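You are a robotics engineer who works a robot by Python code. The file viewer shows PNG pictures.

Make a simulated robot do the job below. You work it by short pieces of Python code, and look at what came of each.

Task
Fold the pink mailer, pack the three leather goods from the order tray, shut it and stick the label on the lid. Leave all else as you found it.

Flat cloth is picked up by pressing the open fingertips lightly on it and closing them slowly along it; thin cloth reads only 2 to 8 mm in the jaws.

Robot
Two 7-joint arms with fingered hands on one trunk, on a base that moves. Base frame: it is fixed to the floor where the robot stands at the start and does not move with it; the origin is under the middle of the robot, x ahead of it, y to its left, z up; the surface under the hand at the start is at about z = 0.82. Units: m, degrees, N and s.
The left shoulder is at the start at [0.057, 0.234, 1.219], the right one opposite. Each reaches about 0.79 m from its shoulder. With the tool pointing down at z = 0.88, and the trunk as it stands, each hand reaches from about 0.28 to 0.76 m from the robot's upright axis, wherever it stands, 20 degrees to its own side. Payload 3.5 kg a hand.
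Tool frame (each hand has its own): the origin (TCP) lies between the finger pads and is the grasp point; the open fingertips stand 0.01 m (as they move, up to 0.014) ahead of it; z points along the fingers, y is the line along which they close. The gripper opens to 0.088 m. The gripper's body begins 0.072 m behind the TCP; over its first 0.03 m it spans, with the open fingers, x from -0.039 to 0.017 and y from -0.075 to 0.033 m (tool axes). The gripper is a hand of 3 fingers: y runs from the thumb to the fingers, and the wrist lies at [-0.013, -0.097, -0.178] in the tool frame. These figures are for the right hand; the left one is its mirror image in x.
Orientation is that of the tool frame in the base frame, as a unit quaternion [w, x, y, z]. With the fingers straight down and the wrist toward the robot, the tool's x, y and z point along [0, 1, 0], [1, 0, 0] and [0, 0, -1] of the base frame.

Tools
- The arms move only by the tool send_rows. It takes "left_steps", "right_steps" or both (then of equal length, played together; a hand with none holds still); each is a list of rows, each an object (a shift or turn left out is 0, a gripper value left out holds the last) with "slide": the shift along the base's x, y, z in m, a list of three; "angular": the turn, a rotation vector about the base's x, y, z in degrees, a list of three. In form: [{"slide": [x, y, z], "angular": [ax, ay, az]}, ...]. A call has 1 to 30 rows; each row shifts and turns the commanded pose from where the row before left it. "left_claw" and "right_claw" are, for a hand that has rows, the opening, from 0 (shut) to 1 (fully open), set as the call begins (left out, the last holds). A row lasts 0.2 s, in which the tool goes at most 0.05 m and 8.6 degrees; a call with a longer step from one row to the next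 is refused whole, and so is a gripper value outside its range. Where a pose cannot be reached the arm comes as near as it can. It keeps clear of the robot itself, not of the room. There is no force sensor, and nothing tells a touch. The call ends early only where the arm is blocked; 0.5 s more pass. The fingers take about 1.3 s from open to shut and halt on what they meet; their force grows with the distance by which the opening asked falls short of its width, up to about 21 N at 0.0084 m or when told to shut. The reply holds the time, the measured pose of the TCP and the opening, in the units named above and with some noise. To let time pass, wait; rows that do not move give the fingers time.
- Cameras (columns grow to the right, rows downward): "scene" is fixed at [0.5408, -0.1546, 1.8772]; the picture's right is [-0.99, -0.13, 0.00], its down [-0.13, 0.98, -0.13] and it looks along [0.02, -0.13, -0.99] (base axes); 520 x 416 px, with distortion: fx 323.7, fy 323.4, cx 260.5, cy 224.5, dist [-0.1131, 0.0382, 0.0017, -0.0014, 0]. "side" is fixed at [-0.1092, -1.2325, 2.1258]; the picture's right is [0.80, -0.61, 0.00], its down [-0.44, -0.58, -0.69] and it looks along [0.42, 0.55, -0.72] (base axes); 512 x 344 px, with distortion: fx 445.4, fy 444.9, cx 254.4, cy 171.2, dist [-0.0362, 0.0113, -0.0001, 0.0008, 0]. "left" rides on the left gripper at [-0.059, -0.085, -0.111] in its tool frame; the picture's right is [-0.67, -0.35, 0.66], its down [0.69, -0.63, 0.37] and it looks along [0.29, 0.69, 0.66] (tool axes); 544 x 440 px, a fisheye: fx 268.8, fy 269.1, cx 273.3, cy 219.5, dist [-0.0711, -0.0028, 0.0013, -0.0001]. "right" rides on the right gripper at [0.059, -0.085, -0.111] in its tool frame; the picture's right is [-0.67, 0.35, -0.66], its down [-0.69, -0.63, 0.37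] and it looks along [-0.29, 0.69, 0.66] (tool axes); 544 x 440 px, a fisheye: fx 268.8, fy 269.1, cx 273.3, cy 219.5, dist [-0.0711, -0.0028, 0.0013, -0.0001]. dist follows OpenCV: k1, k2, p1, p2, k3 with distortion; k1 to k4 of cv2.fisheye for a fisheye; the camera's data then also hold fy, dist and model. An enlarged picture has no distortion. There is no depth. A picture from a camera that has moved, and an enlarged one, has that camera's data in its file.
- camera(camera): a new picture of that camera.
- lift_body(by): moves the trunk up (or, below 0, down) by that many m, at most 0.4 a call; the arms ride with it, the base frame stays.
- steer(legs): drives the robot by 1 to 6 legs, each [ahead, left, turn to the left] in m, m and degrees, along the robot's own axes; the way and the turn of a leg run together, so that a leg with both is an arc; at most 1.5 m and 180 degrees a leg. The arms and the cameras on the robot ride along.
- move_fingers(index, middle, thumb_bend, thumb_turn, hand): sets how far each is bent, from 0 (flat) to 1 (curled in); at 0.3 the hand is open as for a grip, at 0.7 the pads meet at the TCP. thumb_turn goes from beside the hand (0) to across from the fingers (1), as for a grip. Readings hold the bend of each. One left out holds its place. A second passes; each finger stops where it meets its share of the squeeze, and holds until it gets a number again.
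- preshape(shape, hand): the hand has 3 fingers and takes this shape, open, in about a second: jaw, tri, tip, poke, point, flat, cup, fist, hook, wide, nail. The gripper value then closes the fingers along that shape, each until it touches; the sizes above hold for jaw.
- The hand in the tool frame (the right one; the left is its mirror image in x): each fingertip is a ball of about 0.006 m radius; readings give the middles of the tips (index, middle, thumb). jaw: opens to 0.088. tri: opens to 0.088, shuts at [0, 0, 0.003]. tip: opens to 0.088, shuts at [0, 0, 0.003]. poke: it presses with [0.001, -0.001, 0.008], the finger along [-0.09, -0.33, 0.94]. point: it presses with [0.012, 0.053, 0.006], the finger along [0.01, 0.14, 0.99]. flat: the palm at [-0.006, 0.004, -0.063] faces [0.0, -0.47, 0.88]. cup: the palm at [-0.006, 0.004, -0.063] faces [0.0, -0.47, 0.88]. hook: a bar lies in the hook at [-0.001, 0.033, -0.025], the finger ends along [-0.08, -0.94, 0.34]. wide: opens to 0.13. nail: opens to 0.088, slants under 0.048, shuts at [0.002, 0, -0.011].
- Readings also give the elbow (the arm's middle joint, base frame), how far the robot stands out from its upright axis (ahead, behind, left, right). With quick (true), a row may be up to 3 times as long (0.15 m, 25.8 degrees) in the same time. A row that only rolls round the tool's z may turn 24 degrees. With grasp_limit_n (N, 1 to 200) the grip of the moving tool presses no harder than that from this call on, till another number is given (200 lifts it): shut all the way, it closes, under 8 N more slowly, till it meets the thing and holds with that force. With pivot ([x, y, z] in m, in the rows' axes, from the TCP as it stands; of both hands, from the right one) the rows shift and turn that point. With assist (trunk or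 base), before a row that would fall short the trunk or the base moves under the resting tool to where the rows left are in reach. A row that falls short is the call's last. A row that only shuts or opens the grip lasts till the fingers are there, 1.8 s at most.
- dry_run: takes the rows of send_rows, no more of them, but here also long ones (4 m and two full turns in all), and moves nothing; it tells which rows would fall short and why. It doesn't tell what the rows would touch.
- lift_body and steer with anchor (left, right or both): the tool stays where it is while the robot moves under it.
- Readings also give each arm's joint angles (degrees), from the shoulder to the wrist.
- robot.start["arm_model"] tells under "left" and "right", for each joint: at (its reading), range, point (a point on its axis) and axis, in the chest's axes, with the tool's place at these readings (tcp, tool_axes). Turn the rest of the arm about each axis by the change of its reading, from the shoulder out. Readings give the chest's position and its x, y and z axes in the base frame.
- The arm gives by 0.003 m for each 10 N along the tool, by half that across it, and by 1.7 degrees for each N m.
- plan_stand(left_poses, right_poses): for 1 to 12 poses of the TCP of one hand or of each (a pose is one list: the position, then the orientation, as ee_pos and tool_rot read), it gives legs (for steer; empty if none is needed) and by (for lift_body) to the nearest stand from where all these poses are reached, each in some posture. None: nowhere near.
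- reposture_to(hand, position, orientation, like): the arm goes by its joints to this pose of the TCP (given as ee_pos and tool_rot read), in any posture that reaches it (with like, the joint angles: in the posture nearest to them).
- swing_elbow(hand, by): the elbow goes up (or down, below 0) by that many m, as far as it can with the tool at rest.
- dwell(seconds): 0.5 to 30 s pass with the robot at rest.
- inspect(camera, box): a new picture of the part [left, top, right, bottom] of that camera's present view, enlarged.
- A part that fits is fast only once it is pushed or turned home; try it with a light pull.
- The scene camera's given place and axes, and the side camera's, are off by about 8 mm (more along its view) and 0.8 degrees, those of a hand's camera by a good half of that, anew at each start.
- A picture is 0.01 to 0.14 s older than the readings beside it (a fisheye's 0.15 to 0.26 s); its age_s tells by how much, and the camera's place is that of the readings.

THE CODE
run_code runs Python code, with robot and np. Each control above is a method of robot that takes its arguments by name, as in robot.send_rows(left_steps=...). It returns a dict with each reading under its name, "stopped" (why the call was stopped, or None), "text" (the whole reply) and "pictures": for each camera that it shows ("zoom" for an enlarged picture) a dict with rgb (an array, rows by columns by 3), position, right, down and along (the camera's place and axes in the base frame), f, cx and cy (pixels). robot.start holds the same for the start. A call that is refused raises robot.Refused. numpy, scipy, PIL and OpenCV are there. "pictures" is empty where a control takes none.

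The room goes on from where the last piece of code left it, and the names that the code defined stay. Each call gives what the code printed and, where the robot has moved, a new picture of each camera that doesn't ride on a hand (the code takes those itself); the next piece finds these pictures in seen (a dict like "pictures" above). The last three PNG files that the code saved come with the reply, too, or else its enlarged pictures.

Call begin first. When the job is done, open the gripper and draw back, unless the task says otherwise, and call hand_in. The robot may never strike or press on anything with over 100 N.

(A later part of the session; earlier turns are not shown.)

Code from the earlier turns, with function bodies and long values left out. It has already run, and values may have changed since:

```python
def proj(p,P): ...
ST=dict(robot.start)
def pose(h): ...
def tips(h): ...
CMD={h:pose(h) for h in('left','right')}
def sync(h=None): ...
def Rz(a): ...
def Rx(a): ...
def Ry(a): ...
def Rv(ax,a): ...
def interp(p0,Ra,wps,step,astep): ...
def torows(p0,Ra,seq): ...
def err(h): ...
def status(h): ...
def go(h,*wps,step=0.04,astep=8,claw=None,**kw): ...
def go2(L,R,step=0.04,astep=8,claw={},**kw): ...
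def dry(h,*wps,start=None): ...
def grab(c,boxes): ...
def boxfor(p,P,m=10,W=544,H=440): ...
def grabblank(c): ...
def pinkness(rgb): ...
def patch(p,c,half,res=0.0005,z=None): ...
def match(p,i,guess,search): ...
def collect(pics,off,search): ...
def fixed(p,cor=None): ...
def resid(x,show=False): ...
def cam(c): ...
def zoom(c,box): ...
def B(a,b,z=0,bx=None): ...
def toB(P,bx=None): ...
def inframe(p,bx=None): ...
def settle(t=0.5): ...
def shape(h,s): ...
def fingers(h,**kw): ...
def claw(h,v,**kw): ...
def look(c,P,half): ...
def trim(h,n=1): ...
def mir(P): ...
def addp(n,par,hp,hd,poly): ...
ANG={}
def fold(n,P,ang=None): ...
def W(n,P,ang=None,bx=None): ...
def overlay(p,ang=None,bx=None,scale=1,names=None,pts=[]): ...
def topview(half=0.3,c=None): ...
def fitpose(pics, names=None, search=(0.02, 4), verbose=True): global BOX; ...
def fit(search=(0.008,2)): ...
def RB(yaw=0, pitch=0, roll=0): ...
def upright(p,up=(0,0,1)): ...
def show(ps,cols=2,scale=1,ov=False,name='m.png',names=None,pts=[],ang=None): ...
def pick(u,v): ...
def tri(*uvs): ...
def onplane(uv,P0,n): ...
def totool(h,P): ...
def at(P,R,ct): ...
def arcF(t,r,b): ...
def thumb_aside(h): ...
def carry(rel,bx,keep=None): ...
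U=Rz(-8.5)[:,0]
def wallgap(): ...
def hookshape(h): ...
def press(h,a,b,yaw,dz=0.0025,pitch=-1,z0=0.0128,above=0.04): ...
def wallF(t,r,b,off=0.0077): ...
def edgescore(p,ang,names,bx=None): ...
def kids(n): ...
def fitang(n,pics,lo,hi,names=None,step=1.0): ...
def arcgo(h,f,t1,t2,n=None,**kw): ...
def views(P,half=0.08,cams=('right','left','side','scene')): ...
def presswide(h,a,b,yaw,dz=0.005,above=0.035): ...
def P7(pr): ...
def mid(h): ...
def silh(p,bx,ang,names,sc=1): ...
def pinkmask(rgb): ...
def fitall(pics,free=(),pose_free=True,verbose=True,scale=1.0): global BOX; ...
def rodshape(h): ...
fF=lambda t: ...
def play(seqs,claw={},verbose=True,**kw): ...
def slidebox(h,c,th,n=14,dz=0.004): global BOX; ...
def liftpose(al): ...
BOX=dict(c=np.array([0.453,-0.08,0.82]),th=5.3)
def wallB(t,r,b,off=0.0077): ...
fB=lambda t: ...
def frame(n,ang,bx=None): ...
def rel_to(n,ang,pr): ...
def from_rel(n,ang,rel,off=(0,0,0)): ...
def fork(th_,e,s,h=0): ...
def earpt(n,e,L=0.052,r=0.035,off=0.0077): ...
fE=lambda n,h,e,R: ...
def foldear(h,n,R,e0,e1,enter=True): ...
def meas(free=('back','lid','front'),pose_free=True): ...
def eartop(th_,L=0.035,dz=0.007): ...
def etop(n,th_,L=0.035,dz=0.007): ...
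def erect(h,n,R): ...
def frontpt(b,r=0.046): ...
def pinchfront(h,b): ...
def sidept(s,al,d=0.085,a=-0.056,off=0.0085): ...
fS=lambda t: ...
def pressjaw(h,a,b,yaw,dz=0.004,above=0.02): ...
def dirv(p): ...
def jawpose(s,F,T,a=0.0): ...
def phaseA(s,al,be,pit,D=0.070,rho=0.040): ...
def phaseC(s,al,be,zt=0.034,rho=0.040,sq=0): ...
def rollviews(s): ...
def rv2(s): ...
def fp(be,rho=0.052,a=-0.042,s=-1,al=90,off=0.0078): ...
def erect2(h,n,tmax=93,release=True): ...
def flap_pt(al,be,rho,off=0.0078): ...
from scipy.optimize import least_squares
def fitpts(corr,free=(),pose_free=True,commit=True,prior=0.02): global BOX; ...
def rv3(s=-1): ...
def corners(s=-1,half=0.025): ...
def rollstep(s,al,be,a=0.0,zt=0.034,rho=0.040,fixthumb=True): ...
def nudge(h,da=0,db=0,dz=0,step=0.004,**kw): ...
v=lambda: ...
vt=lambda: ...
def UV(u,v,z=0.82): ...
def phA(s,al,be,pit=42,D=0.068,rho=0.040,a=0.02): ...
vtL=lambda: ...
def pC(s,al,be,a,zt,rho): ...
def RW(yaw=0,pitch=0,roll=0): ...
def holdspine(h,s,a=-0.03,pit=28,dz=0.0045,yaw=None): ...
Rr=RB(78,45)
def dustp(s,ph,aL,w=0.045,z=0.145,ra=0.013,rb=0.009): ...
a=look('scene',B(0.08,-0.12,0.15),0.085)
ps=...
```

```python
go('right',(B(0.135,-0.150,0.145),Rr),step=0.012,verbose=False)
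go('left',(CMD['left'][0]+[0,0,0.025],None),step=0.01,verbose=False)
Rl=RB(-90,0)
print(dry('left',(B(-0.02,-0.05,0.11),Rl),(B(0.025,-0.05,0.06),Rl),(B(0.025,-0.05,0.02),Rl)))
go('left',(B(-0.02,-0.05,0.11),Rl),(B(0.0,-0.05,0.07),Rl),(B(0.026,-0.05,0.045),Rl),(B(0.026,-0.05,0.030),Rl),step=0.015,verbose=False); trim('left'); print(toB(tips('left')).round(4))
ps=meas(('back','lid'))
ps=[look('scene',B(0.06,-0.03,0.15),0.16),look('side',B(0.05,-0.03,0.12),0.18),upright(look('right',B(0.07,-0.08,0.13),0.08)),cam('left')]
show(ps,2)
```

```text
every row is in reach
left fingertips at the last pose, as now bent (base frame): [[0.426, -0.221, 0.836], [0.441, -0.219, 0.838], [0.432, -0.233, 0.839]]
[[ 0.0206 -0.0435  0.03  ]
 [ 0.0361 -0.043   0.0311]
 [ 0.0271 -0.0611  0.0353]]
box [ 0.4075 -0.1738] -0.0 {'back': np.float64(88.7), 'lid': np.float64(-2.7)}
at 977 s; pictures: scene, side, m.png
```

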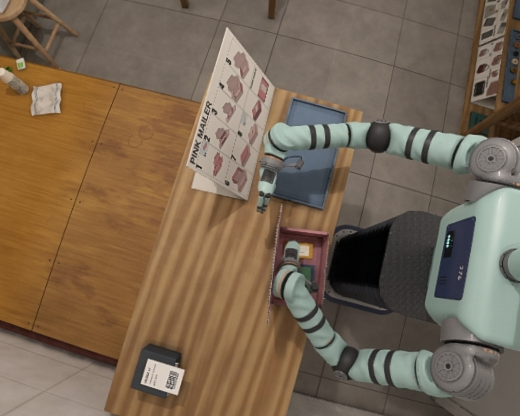

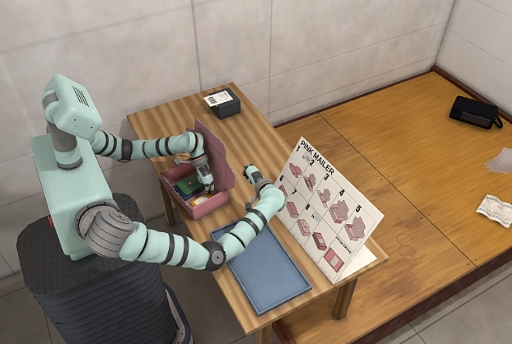

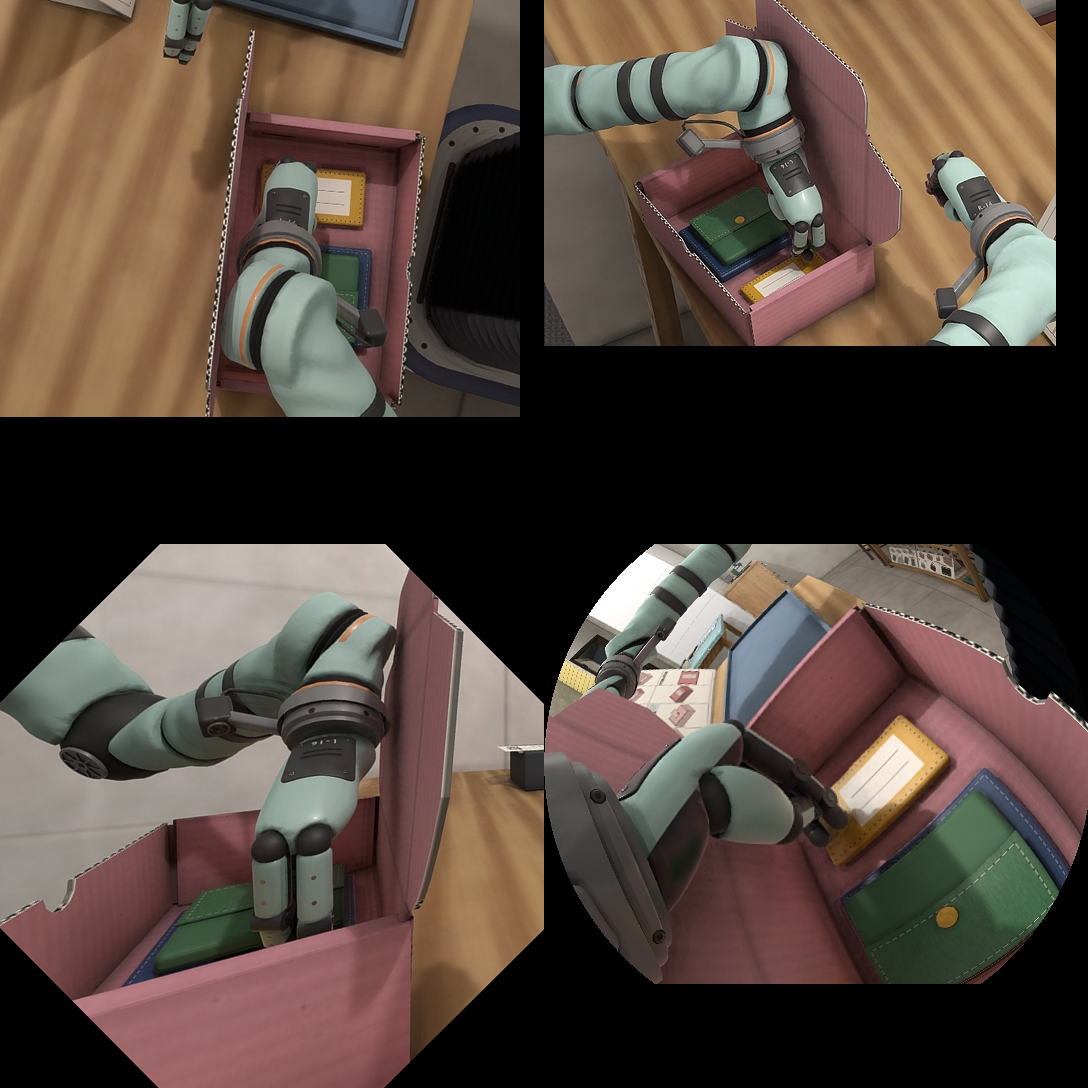

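```python
nudge('left',dz=-0.010,step=0.003); settle(0.5); print(err('left')[0].round(1),toB(tips('left'))[:,2].round(4))
nudge('left',dz=-0.004,step=0.002); settle(0.5); print(err('left')[0].round(1),toB(tips('left'))[:,2].round(4))
go('right',*[(dustp(-1,ph,aL),Rr) for ph,aL in ((0,0.085),(15,0.078),(30,0.076),(45,0.075),(60,0.075))],step=0.008); print(err('left')[0].round(1))
ps=[look('scene',B(0.06,-0.12,0.15),0.085),upright(look('right',B(0.06,-0.12,0.13),0.08)),look('side',B(0.06,-0.1,0.12),0.13),look('scene',B(0.0,0,0.1),0.18)]
show(ps,2)
```

```text
[0.6 2.6 0. ] [0.0205 0.0226 0.0248]
[0.3 2.  1.8] [0.0187 0.0204 0.0226]
right pos [ 0.4516 -0.3112  0.9625] err mm [ 1.6 -2.6 -2.5] deg [0.3 0.3 0.1] w 0.0002 bend [0.71, 0.72, 0.73, 1.0] q [36.4, 32.1, -27.1, 90.7, 131.5, -64.6, -51.1]
[-0.   2.   1.7]
at 983 s; pictures: scene, side, m.png
```

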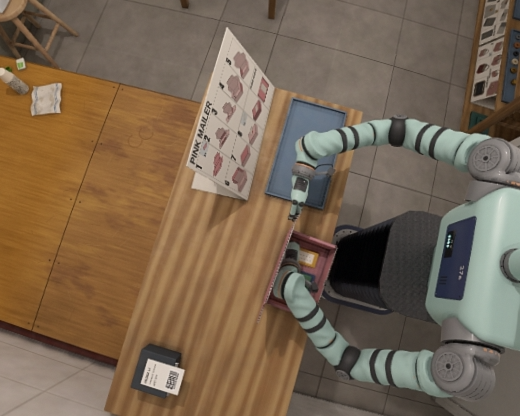

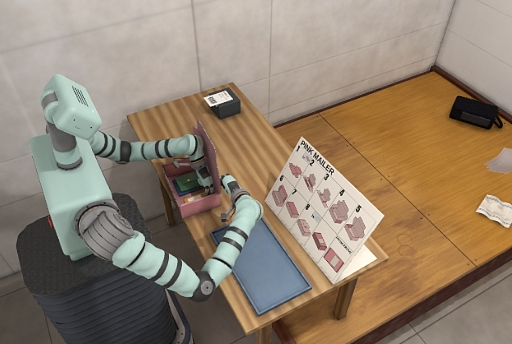

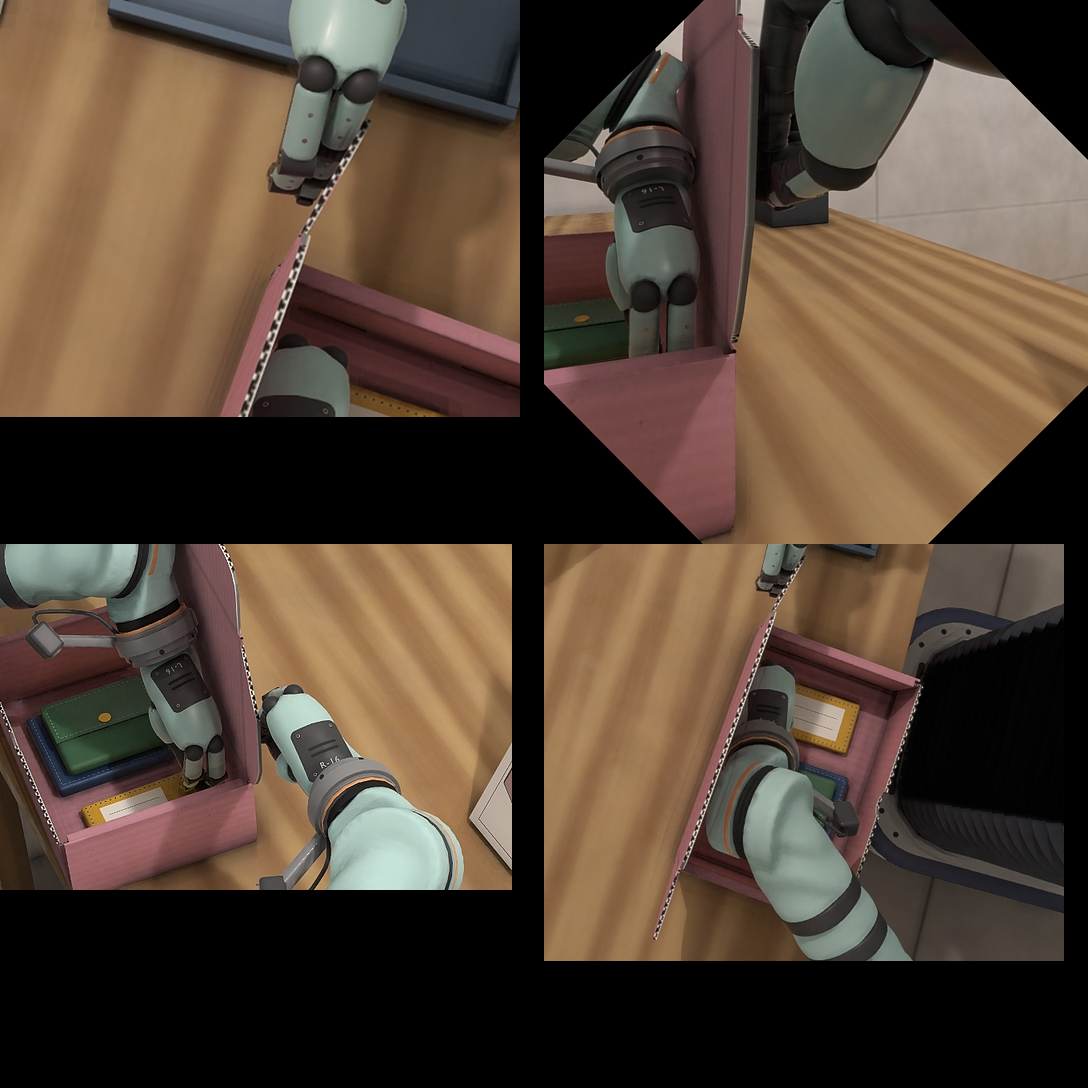

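```python
nudge('left',dz=-0.005,step=0.002); settle(0.5); print(err('left')[0].round(1),toB(tips('left')).round(4))
BOX=dict(c=B(0.026,-0.05)+Rz(-14)@[-0.026,0.05,0],th=BOX['th']-14); ANG.update(back=91,lid=3,dustR=9)
ps=[look('scene',B(0.0,0,0.1),0.18),look('side',B(0.02,0,0.1),0.19)]
show(ps,2,name='a.png'); show(ps,2,ov=True,names=['front','back','lid','tuck','dustL','dustR','spineL','spineR','sideR'])
```

```text
[-1.1  1.8  5.1] [[ 0.0208 -0.0403  0.0169]
 [ 0.0325 -0.0396  0.0187]
 [ 0.0251 -0.0605  0.021 ]]
at 985 s; pictures: scene, side, a.png, m.png
```

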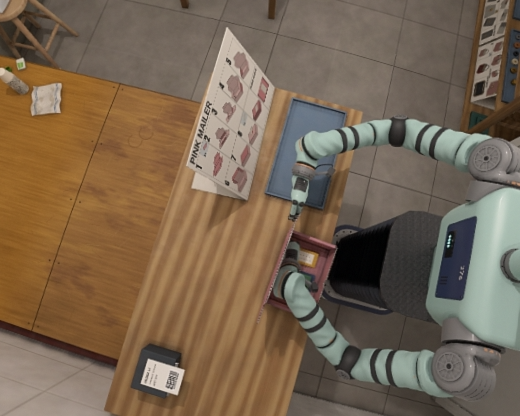

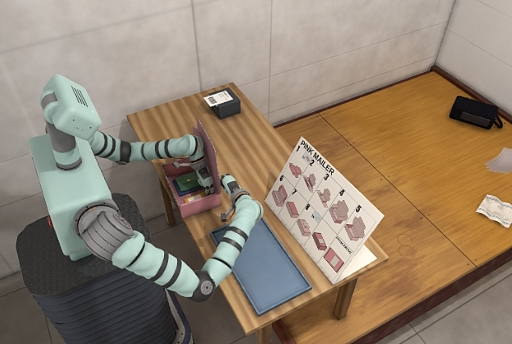

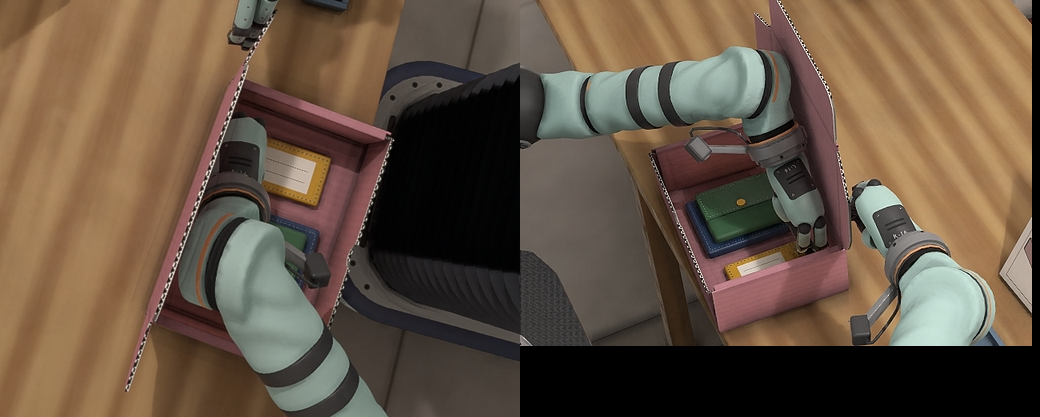

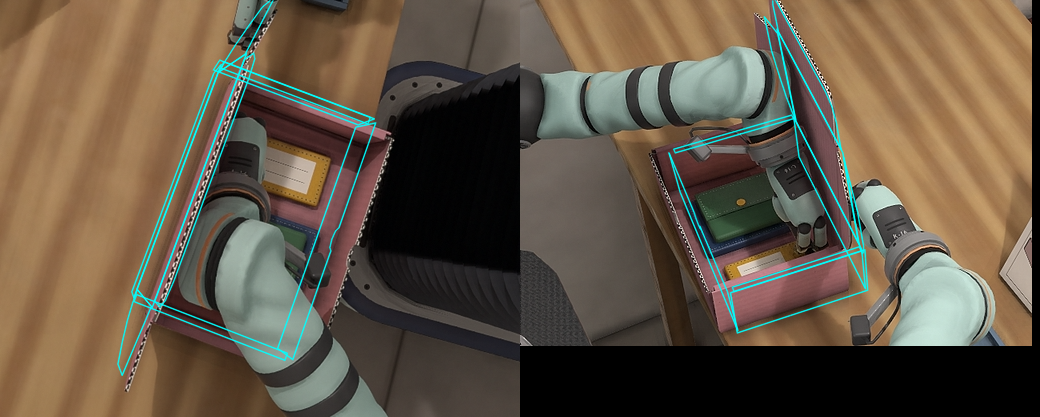

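```python
corr=[('front',(-0.1415,-0.1125,0.001),(392,137)),('front',(-0.1415,-0.1125,0.001),(709,291)),('front',(-0.1415,0.1125,0.001),(651,153)),('base',(-0.0755,-0.1165,0.0),(722,332)),('base',(0.0755,-0.1165,0.0),(848,289)),
('sideR',(0.0755,-0.1835,0.001),(240,79)),('dustL',(0.258,0.163,0.001),(127,390)),('dustR',(0.258,-0.163,0.001),(275,6)),('dustR',(0.279,-0.1045,0.001),(246,57))]
fitpts(corr,['lid','dustR']); print(BOX['c']@U,[round(float(B(-0.075,b)@U-0.338),3) for b in(-0.115,0.115)])
print(toB(tips('left')).round(4),toB(tips('right')).round(4))
show(ps,2,ov=True,names=['front','back','lid','tuck','dustL','dustR','spineL','spineR','sideR'])
```

```text
box [ 0.4037 -0.1569  0.82  ] -13.74 shift ab mm [-19.1   7.7] {'lid': np.float64(-3.5), 'dustR': np.float64(7.1)}
res mm [[-0.2, 0.1], [-1.1, 0.9], [-1.0, 0.1], [-3.5, 2.4], [1.5, 2.2], [-4.5, -3.6], [-0.7, -1.5], [0.1, -0.2], [-1.1, 6.1]]
0.42242983248262794 [-0.001, 0.02]
[[ 0.0375 -0.0497  0.0169]
 [ 0.0487 -0.0463  0.0187]
 [ 0.0465 -0.0683  0.021 ]] [[ 0.079  -0.1367  0.1416]
 [ 0.0909 -0.1374  0.1414]
 [ 0.0843 -0.1398  0.1408]]
at 985 s; pictures: m.png
```

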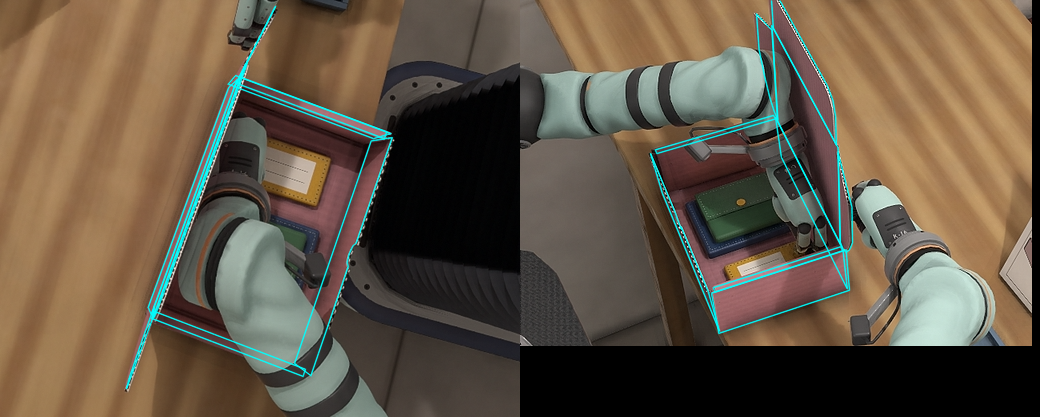

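```python
nudge('left',dz=-0.0015,step=0.002)
go('right',*[(dustp(-1,ph,aL,w=0.040,ra=0.016),Rr) for ph,aL in ((15,0.077),(30,0.076),(48,0.075))],step=0.006); print(err('left')[0].round(1))
ps=[look('scene',B(0.06,-0.12,0.15),0.085),look('scene',B(0.0,0,0.1),0.18),upright(look('right',B(0.06,-0.12,0.13),0.08)),look('side',B(0.06,-0.1,0.12),0.13)]
show(ps,2,ov=True,names=['front','spineR'])
```

```text
right pos [ 0.4282 -0.3067  0.9643] err mm [ 2.9 -2.5 -0.7] deg [ 0.3  0.2 -0.1] w 0.0002 bend [0.71, 0.72, 0.73, 1.0] q [33.2, 33.5, -27.5, 97.1, 128.5, -61.7, -49.0]
[-1.1  1.8  6.3]
at 987 s; pictures: scene, side, m.png
```

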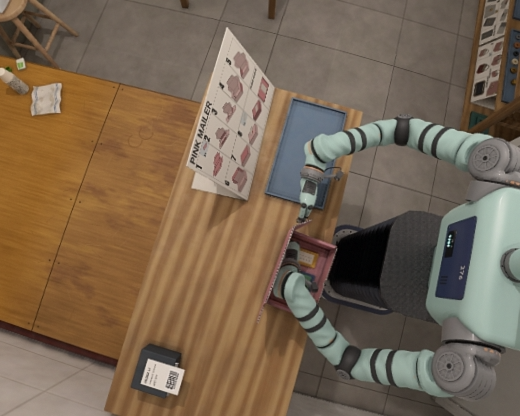

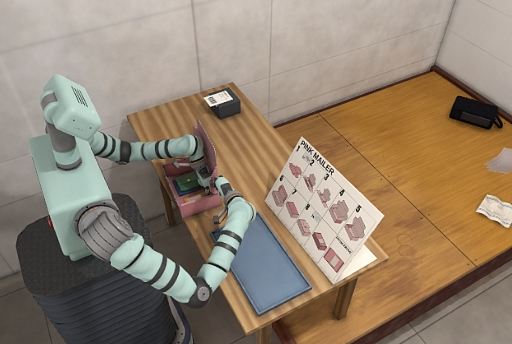

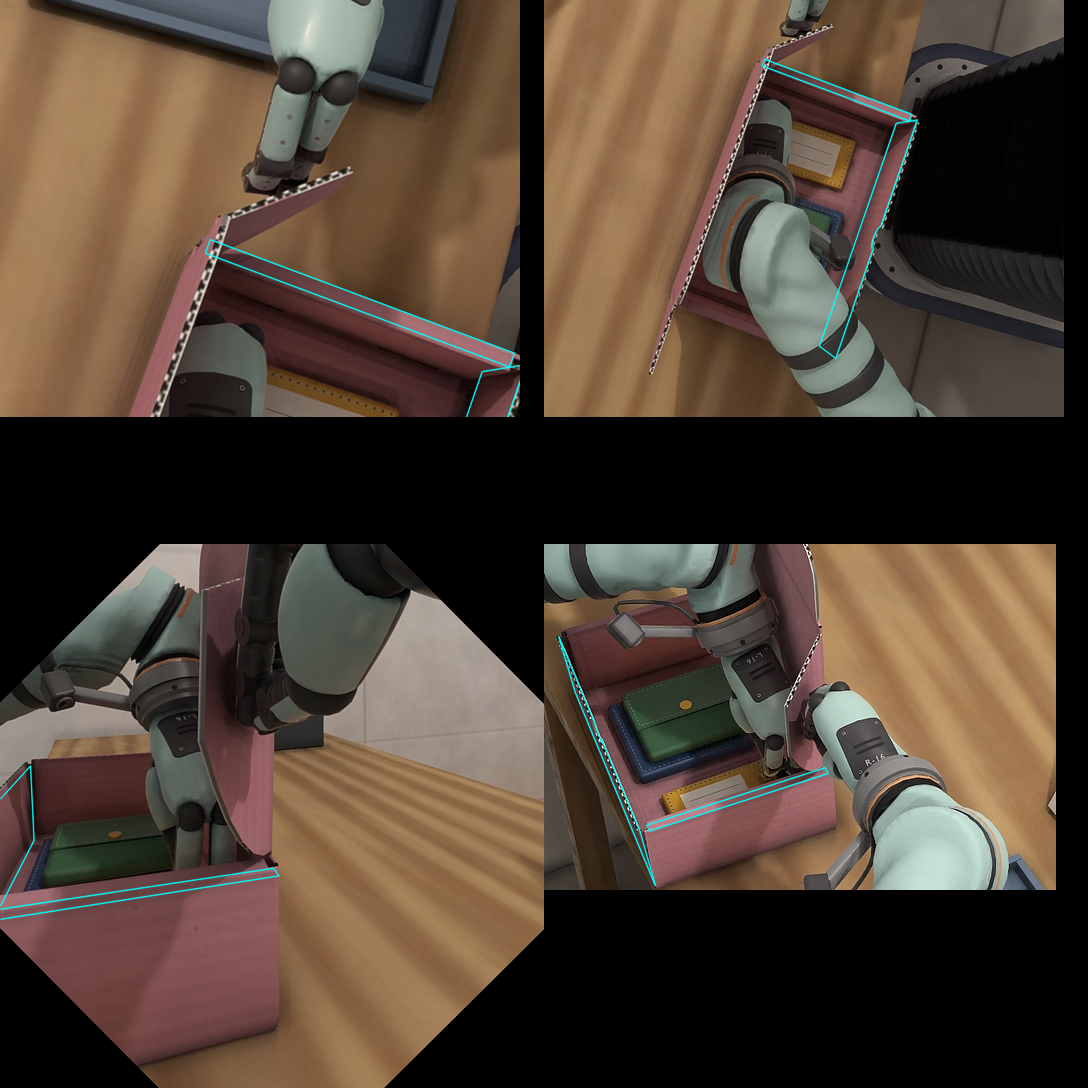

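```python
go('right',*[(dustp(-1,ph,aL,w=0.040,ra=0.014,rb=0.011),Rr) for ph,aL in ((60,0.074),(75,0.073),(90,0.073),(102,0.073))],step=0.006); print(err('left')[0].round(1))
ps=[look('scene',B(0.06,-0.11,0.15),0.085),upright(look('right',B(0.06,-0.11,0.13),0.08))]
show(ps,2,ov=True,names=['front','spineR'])
```

```text
right pos [ 0.4089 -0.2713  0.9638] err mm [ 0.5 -3.2 -1.2] deg [ 0.5  0.2 -0.1] w 0.0002 bend [0.71, 0.72, 0.73, 1.0] q [32.2, 31.5, -30.8, 102.2, 121.0, -56.2, -45.7]
[-0.7  2.   6.3]
at 989 s; pictures: scene, side, m.png
```

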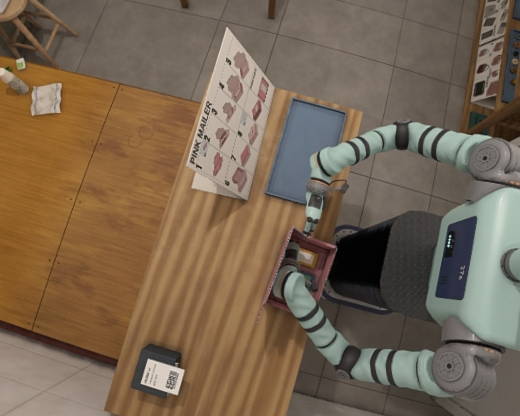

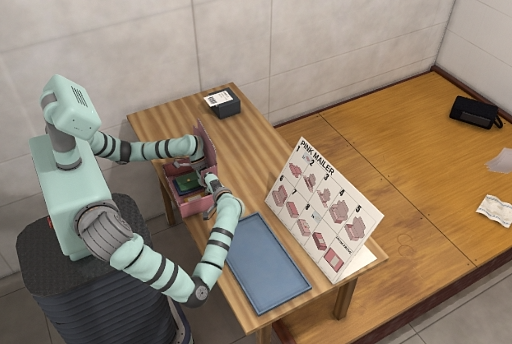

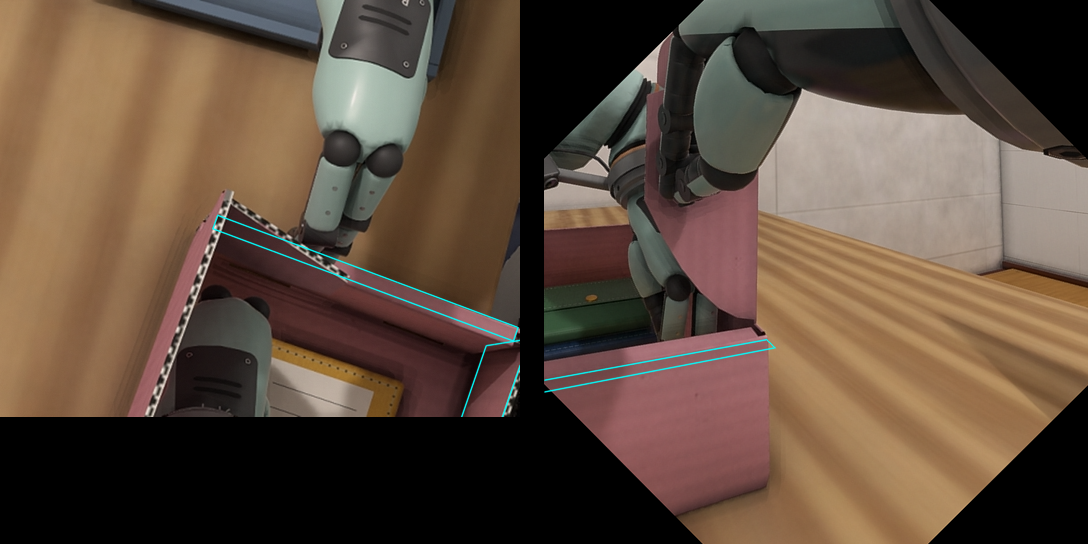

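```python
go('right',*[(dustp(-1,ph,aL,w=0.039,ra=0.013,rb=0.011),Rr) for ph,aL in ((112,0.074),(121,0.076))],step=0.005)
a=look('scene',B(0.06,-0.11,0.15),0.085)
go('right',(dustp(-1,100,0.074,w=0.04,rb=0.011),Rr),(B(0.035,-0.145,0.145),Rr),step=0.008,verbose=False); settle(0.5)
ps=[a,look('scene',B(0.06,-0.11,0.15),0.085),upright(look('right',B(0.06,-0.11,0.13),0.08))]
show(ps,2,ov=True,names=['front','spineR'])
```

```text
right pos [ 0.416  -0.2598  0.9629] err mm [-0.2 -3.2 -2.1] deg [0.5 0.2 0.2] w 0.0002 bend [0.71, 0.72, 0.73, 1.0] q [33.6, 29.8, -31.6, 100.4, 119.9, -55.7, -45.7]
at 993 s; pictures: scene, side, m.png
```

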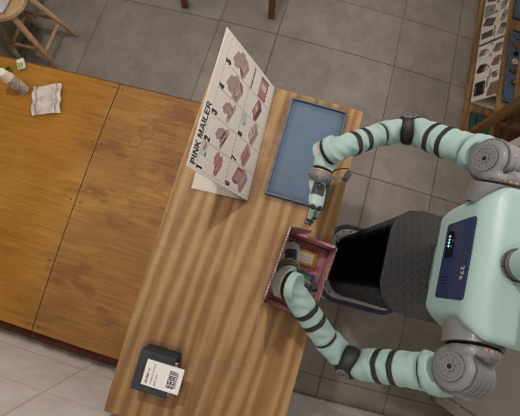

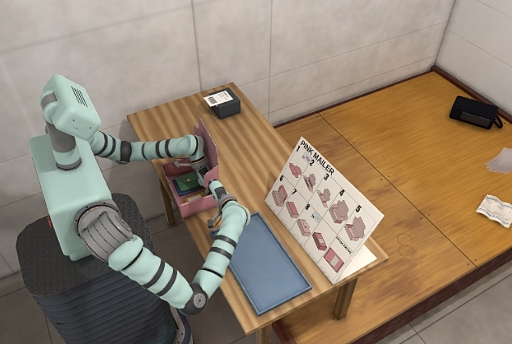

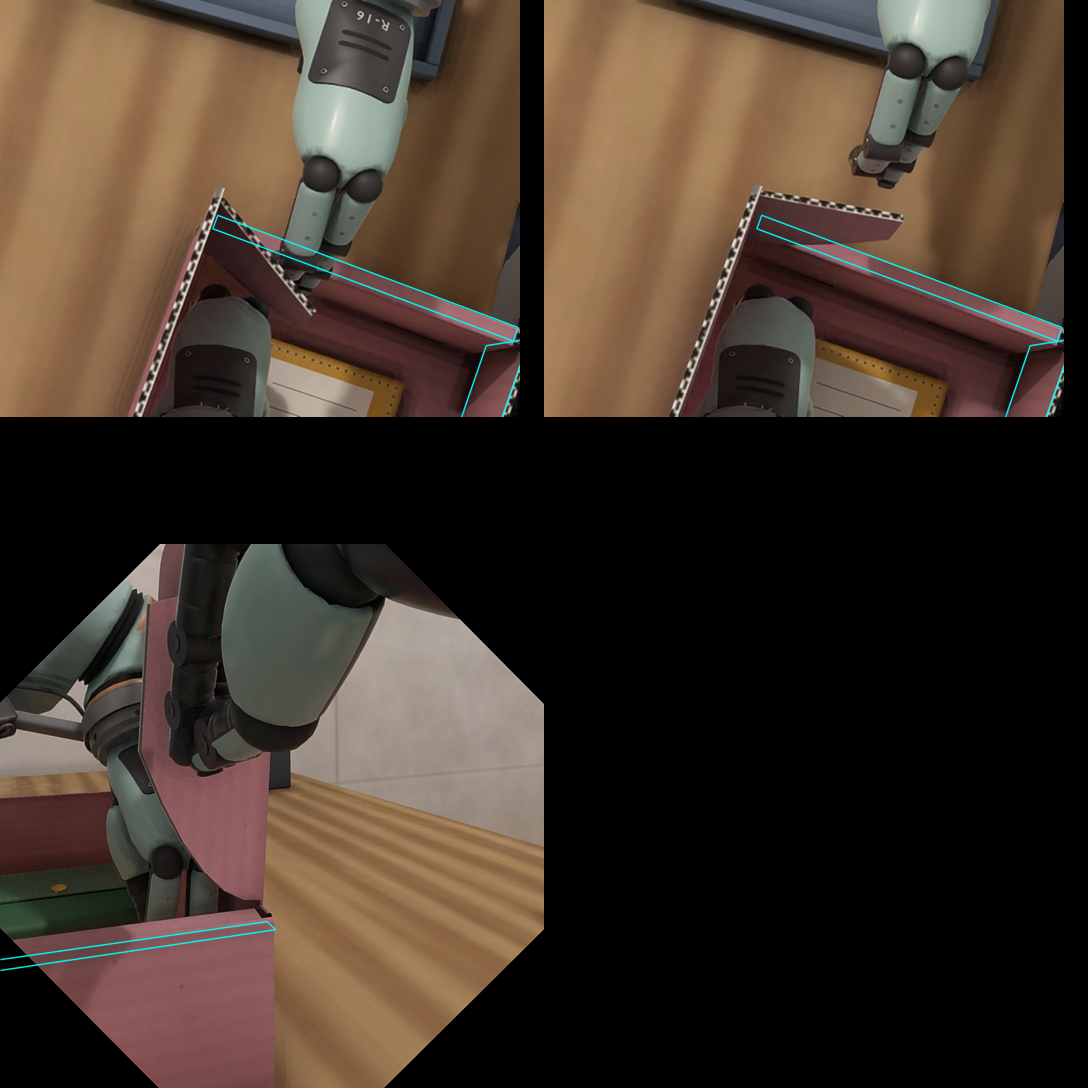

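```python
go('right',(B(0.0,-0.22,0.16),RB(80,35)),verbose=False)
go('left',(CMD['left'][0]+[0,0,0.02],None),step=0.004,verbose=False)
go('left',(CMD['left'][0]+Rz(BOX['th'])@[-0.04,0.01,0.04],None),(B(-0.04,0.0,0.14),None),(B(-0.04,0.2,0.16),RB(-70,30)),step=0.025,verbose=False)
ANG.update(dustR=79)
ps=meas(('back','lid','dustR','dustL','tuck'))
ps=[look('scene',B(0.0,0,0.1),0.18),look('side',B(0.02,0,0.1),0.19)]
show(ps,2,ov=True,names=['front','back','lid','tuck','dustL','dustR','spineL','spineR','sideR'],pts=[B(0.03,0.045,0.031)])
```

```text
box [ 0.4043 -0.1555] -13.7 {'back': np.float64(90.6), 'lid': np.float64(-5.1), 'dustR': np.float64(81.2), 'dustL': np.float64(-0.4), 'tuck': np.float64(3.6)}
at 999 s; pictures: scene, side, m.png
```

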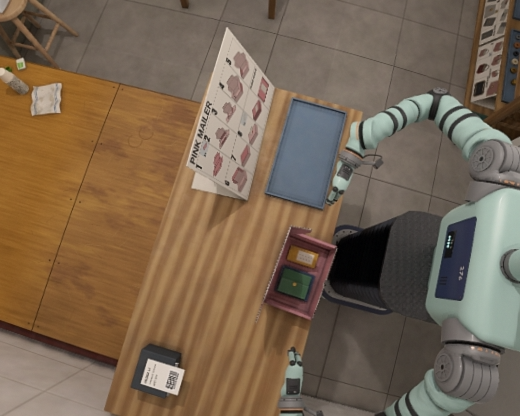

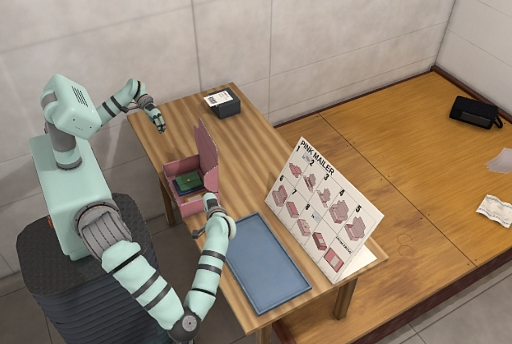

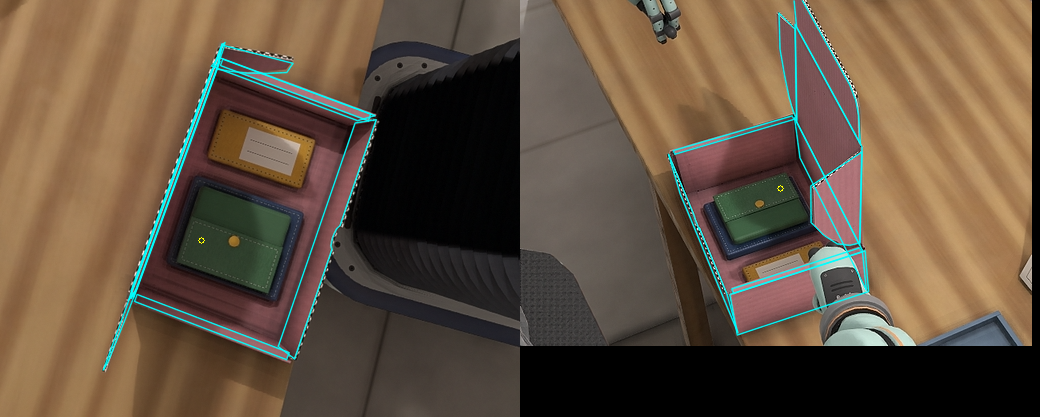

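```python
Rr0=RB(90,0); Rl=RB(-76,45)
print(dry('right',(B(-0.05,-0.13,0.16),RB(85,15)),(B(-0.035,0.04,0.12),Rr0),(B(0.024,0.042,0.06),Rr0),(B(0.024,0.042,0.035),Rr0)))
print(dry('left',(B(0.05,0.23,0.15),Rl),(B(0.115,0.21,0.145),Rl),(B(0.115,0.148,0.145),Rl),(B(0.04,0.09,0.145),Rl)))
go('right',(B(-0.05,-0.15,0.16),RB(85,15)),(B(-0.035,0.04,0.12),Rr0),(B(0.0,0.042,0.08),Rr0),(B(0.024,0.042,0.06),Rr0),(B(0.024,0.042,0.049),Rr0),step=0.02,verbose=False); trim('right'); print(toB(tips('right')).round(4))
for i in range(5):
    nudge('right',dz=-0.004 if i<3 else -0.002,step=0.002); settle(0.5); print(err('right')[0].round(1),toB(tips('right'))[:,2].round(4))
    if err('right')[0][2]>5: break
go('left',(B(0.05,0.23,0.15),Rl),(B(0.115,0.21,0.145),Rl),(B(0.115,0.148,0.145),Rl),step=0.025,verbose=False); trim('left'); print(wallgap())
ps=[look('scene',B(0.06,0.12,0.15),0.085),look('scene',B(0.0,0,0.1),0.18),upright(look('left',B(0.06,0.10,0.13),0.08)),look('side',B(0.04,0.0,0.12),0.16)]
show(ps,2,ov=True,names=['front','spineL'])
```

```text
every row is in reach
right fingertips at the last pose, as now bent (base frame): [[0.433, -0.119, 0.85], [0.445, -0.123, 0.851], [0.437, -0.123, 0.852]]
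every row is in reach
left fingertips at the last pose, as now bent (base frame): [[0.459, -0.071, 0.962], [0.472, -0.068, 0.962], [0.465, -0.082, 0.979]]
[[0.0202 0.0423 0.0465]
 [0.0328 0.0411 0.0475]
 [0.0255 0.0395 0.0483]]
[1.4 0.3 1.3] [0.0439 0.0449 0.0457]
[1.1 1.2 1.7] [0.0403 0.0413 0.0421]
[0.1 0.8 4.3] [0.0389 0.0391 0.0407]
[0.4 1.1 6. ] [0.0386 0.0391 0.0404]
0.315
at 1013 s; pictures: scene, side, m.png
```

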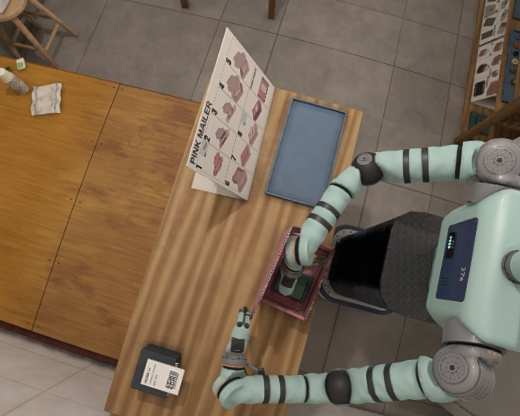

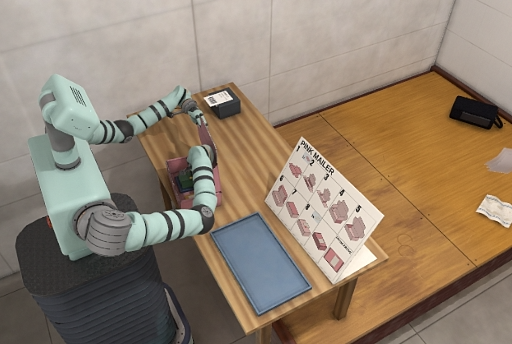

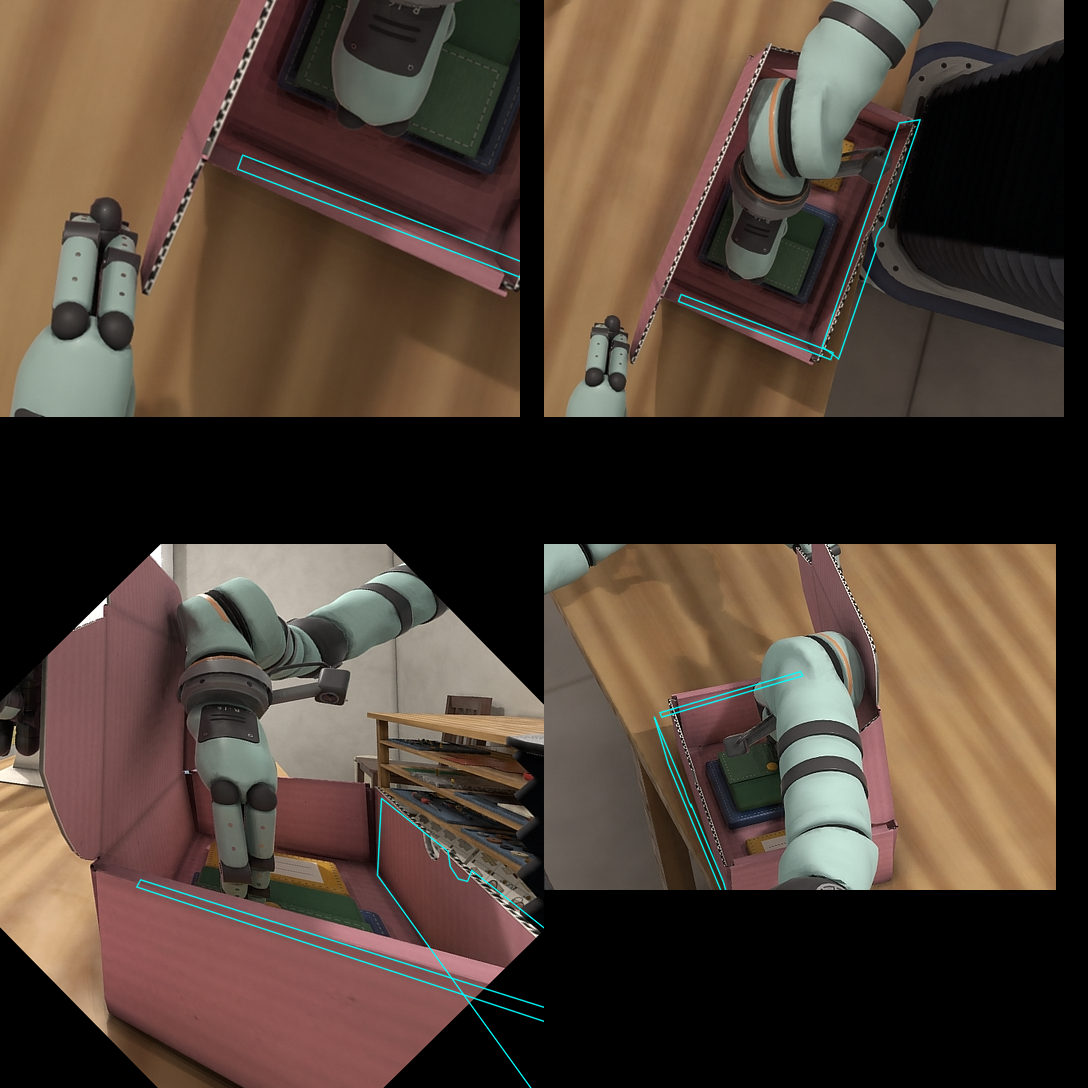

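```python
corr=[('sideL',(-0.0755,0.1835,0.001),(504,294)),('sideL',(0.0755,0.1835,0.001),(206,160)),('front',(-0.1415,-0.1125,0.001),(913,123)),('front',(-0.1415,-0.1125,0.001),(728,864)),('front',(-0.1415,0.1125,0.001),(671,702)),
('sideR',(0.0755,-0.1835,0.001),(898,826)),('dustL',(0.258,0.163,0.001),(146,292)),('dustL',(0.279,0.1045,0.001),(107,605)),('dustL',(0.205,0.163,0.001),(44,767)),('dustR',(0.279,-0.1045,0.001),(770,48)),('sideL',(0.0755,0.1835,0.001),(92,868))]
fitpts(corr,['lid','back'])
print(toB(tips('left')).round(4),toB(tips('right')).round(4))
show(ps,2,ov=True,names=['front','spineL','lid','dustL'])
```

```text
box [ 0.4177 -0.1537  0.82  ] -16.43 shift ab mm [12.6  4.9] {'lid': np.float64(0.6), 'back': np.float64(90.0)}
res mm [[0.1, -1.1], [-7.4, -3.0], [-3.7, 2.3], [-0.0, 7.2], [-1.3, 3.6], [-4.3, 1.3], [0.8, 2.7], [-0.3, 5.2], [-0.9, 2.5], [-0.5, 0.0], [1.0, 3.7]]
[[0.09   0.1492 0.14  ]
 [0.1009 0.1563 0.1403]
 [0.0986 0.1411 0.1587]] [[0.0054 0.0403 0.0389]
 [0.0172 0.0386 0.0394]
 [0.0108 0.0378 0.0407]]
at 1013 s; pictures: m.png
```

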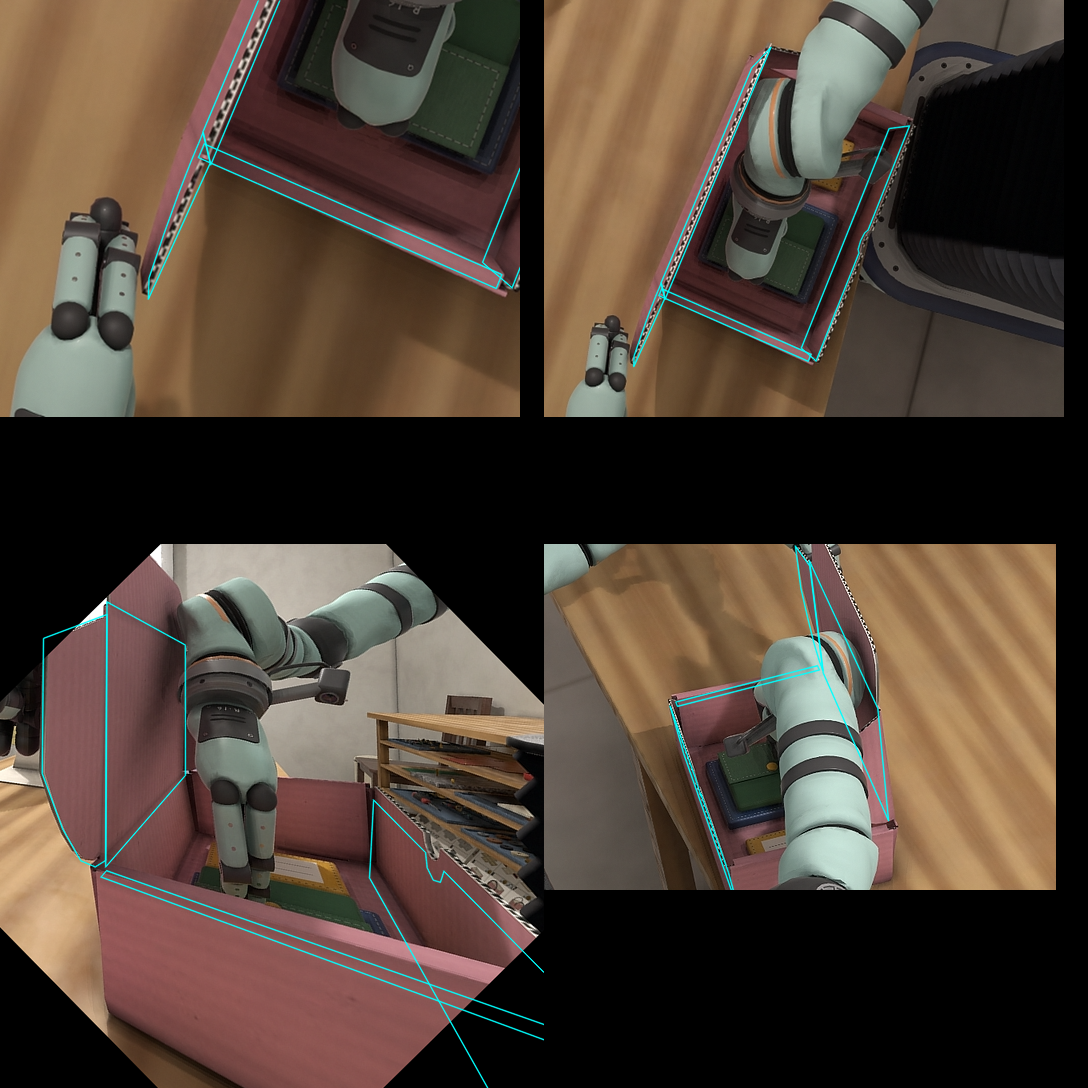

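```python
def fit6(corr,free=()):
    obs=[(n,np.array(P,float))+pick(*uv) for n,P,uv in corr]
    def res(x):
        an=ANG|{f:ANG.get(f,0)+x[6+i] for i,f in enumerate(free)}; Rm=Rz(BOX['th']+x[2])@Ry(x[3])@Rx(x[4]); c=BOX['c']+np.array([x[0],x[1],x[5]])*.001; r=[]
        for n,P,p,u,v in obs:
            Q=Rm@fold(n,[P],an)[0]+c; r+=list((proj(p,Q)-[u,v])*np.linalg.norm(Q-p['position'])/p['f']*1000)
        return np.array(r+list(0.02*np.array(x)))
    s=least_squares(res,np.zeros(6+len(free))); print('dx,dy,yaw,pitch,roll,dz',s.x.round(1)); print(res(s.x)[:2*len(obs)].reshape(-1,2).round(1).tolist())
fit6(corr+[('front',(-0.1415,-0.1125,0.001),(378,786))],['lid','back'])
ps2=[look('side',B(0.05,-0.1,0.16),0.1),upright(look('left',B(0.04,-0.1,0.17),0.1)),look('side',B(0.0,-0.11,0.02),0.1),upright(look('left',B(0.0,0.115,0.03),0.1))]
show(ps2,2)
```

```text
dx,dy,yaw,pitch,roll,dz [-3.8 -1.3 -0.2  1.9 -0.7  6.9  1.   0.2]
[[2.3, -0.6], [-6.1, -4.1], [0.7, 1.1], [-2.5, 1.2], [-2.8, -1.4], [-5.5, -1.0], [0.3, 2.6], [-0.9, 2.0], [-0.3, -0.3], [0.4, -0.6], [2.5, -0.7], [-4.2, 0.9]]
at 1013 s; pictures: m.png
```

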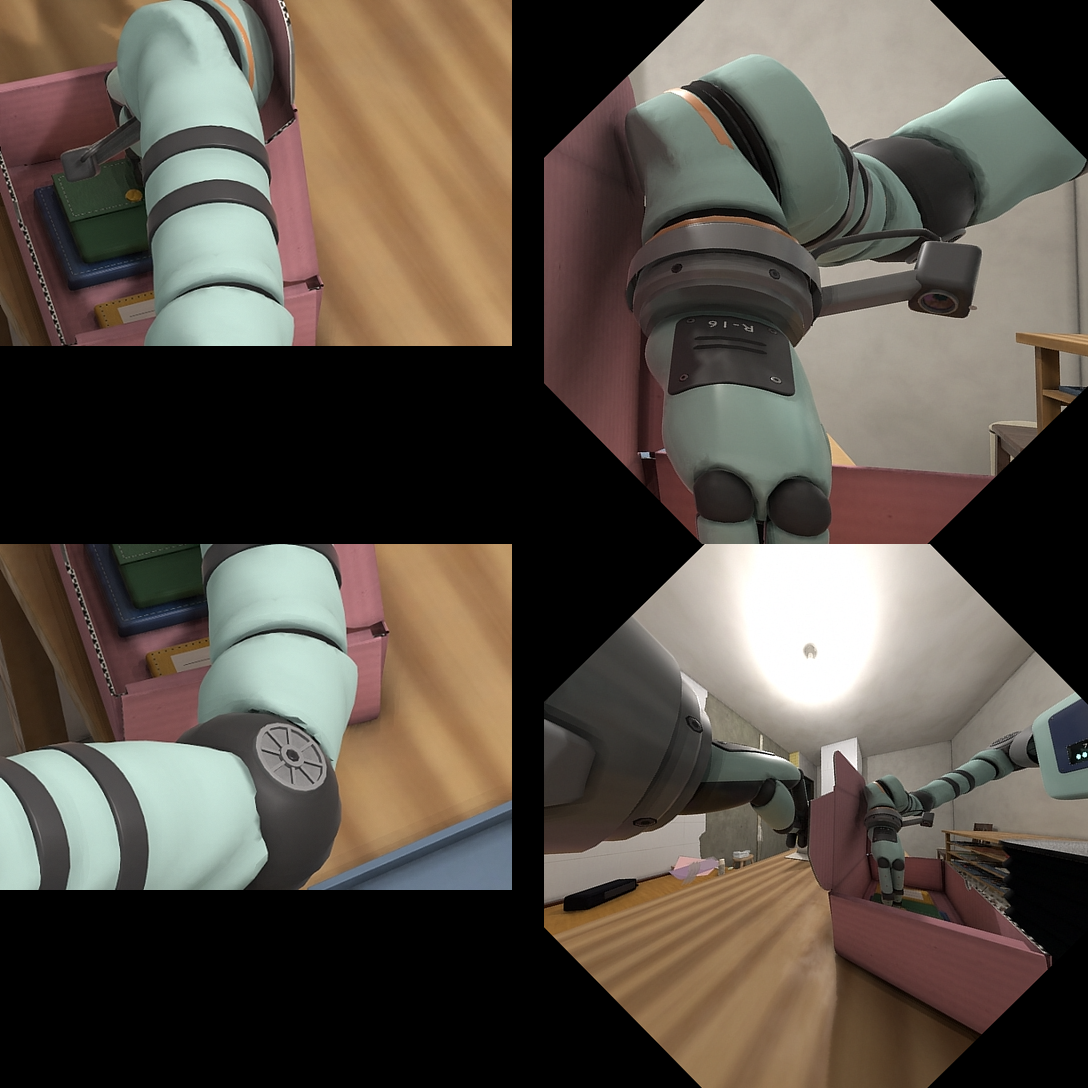

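```python
BOX['c']=BOX['c']+np.array([-0.002,0,0])
go('left',*[(dustp(1,ph,aL,w=0.041,ra=0.016),Rl) for ph,aL in ((0,0.077),(15,0.076),(30,0.075),(48,0.074))],step=0.006); print(err('right')[0].round(1))
ps=[look('scene',B(0.06,0.12,0.15),0.085),look('scene',B(0.0,0,0.1),0.18)]
show(ps,2,ov=True,names=['front','spineL'])
```

```text
left pos [ 0.5096 -0.0392  0.9632] err mm [ 2.7 -3.2 -1.8] deg [ 0.1 -0.2  0.2] w 0.0 bend [0.74, 0.75, 0.73, 1.0] q [29.9, 32.7, 10.3, 74.7, 145.5, -112.0, -38.7]
[1.  1.7 6. ]
at 1015 s; pictures: scene, side, m.png
```

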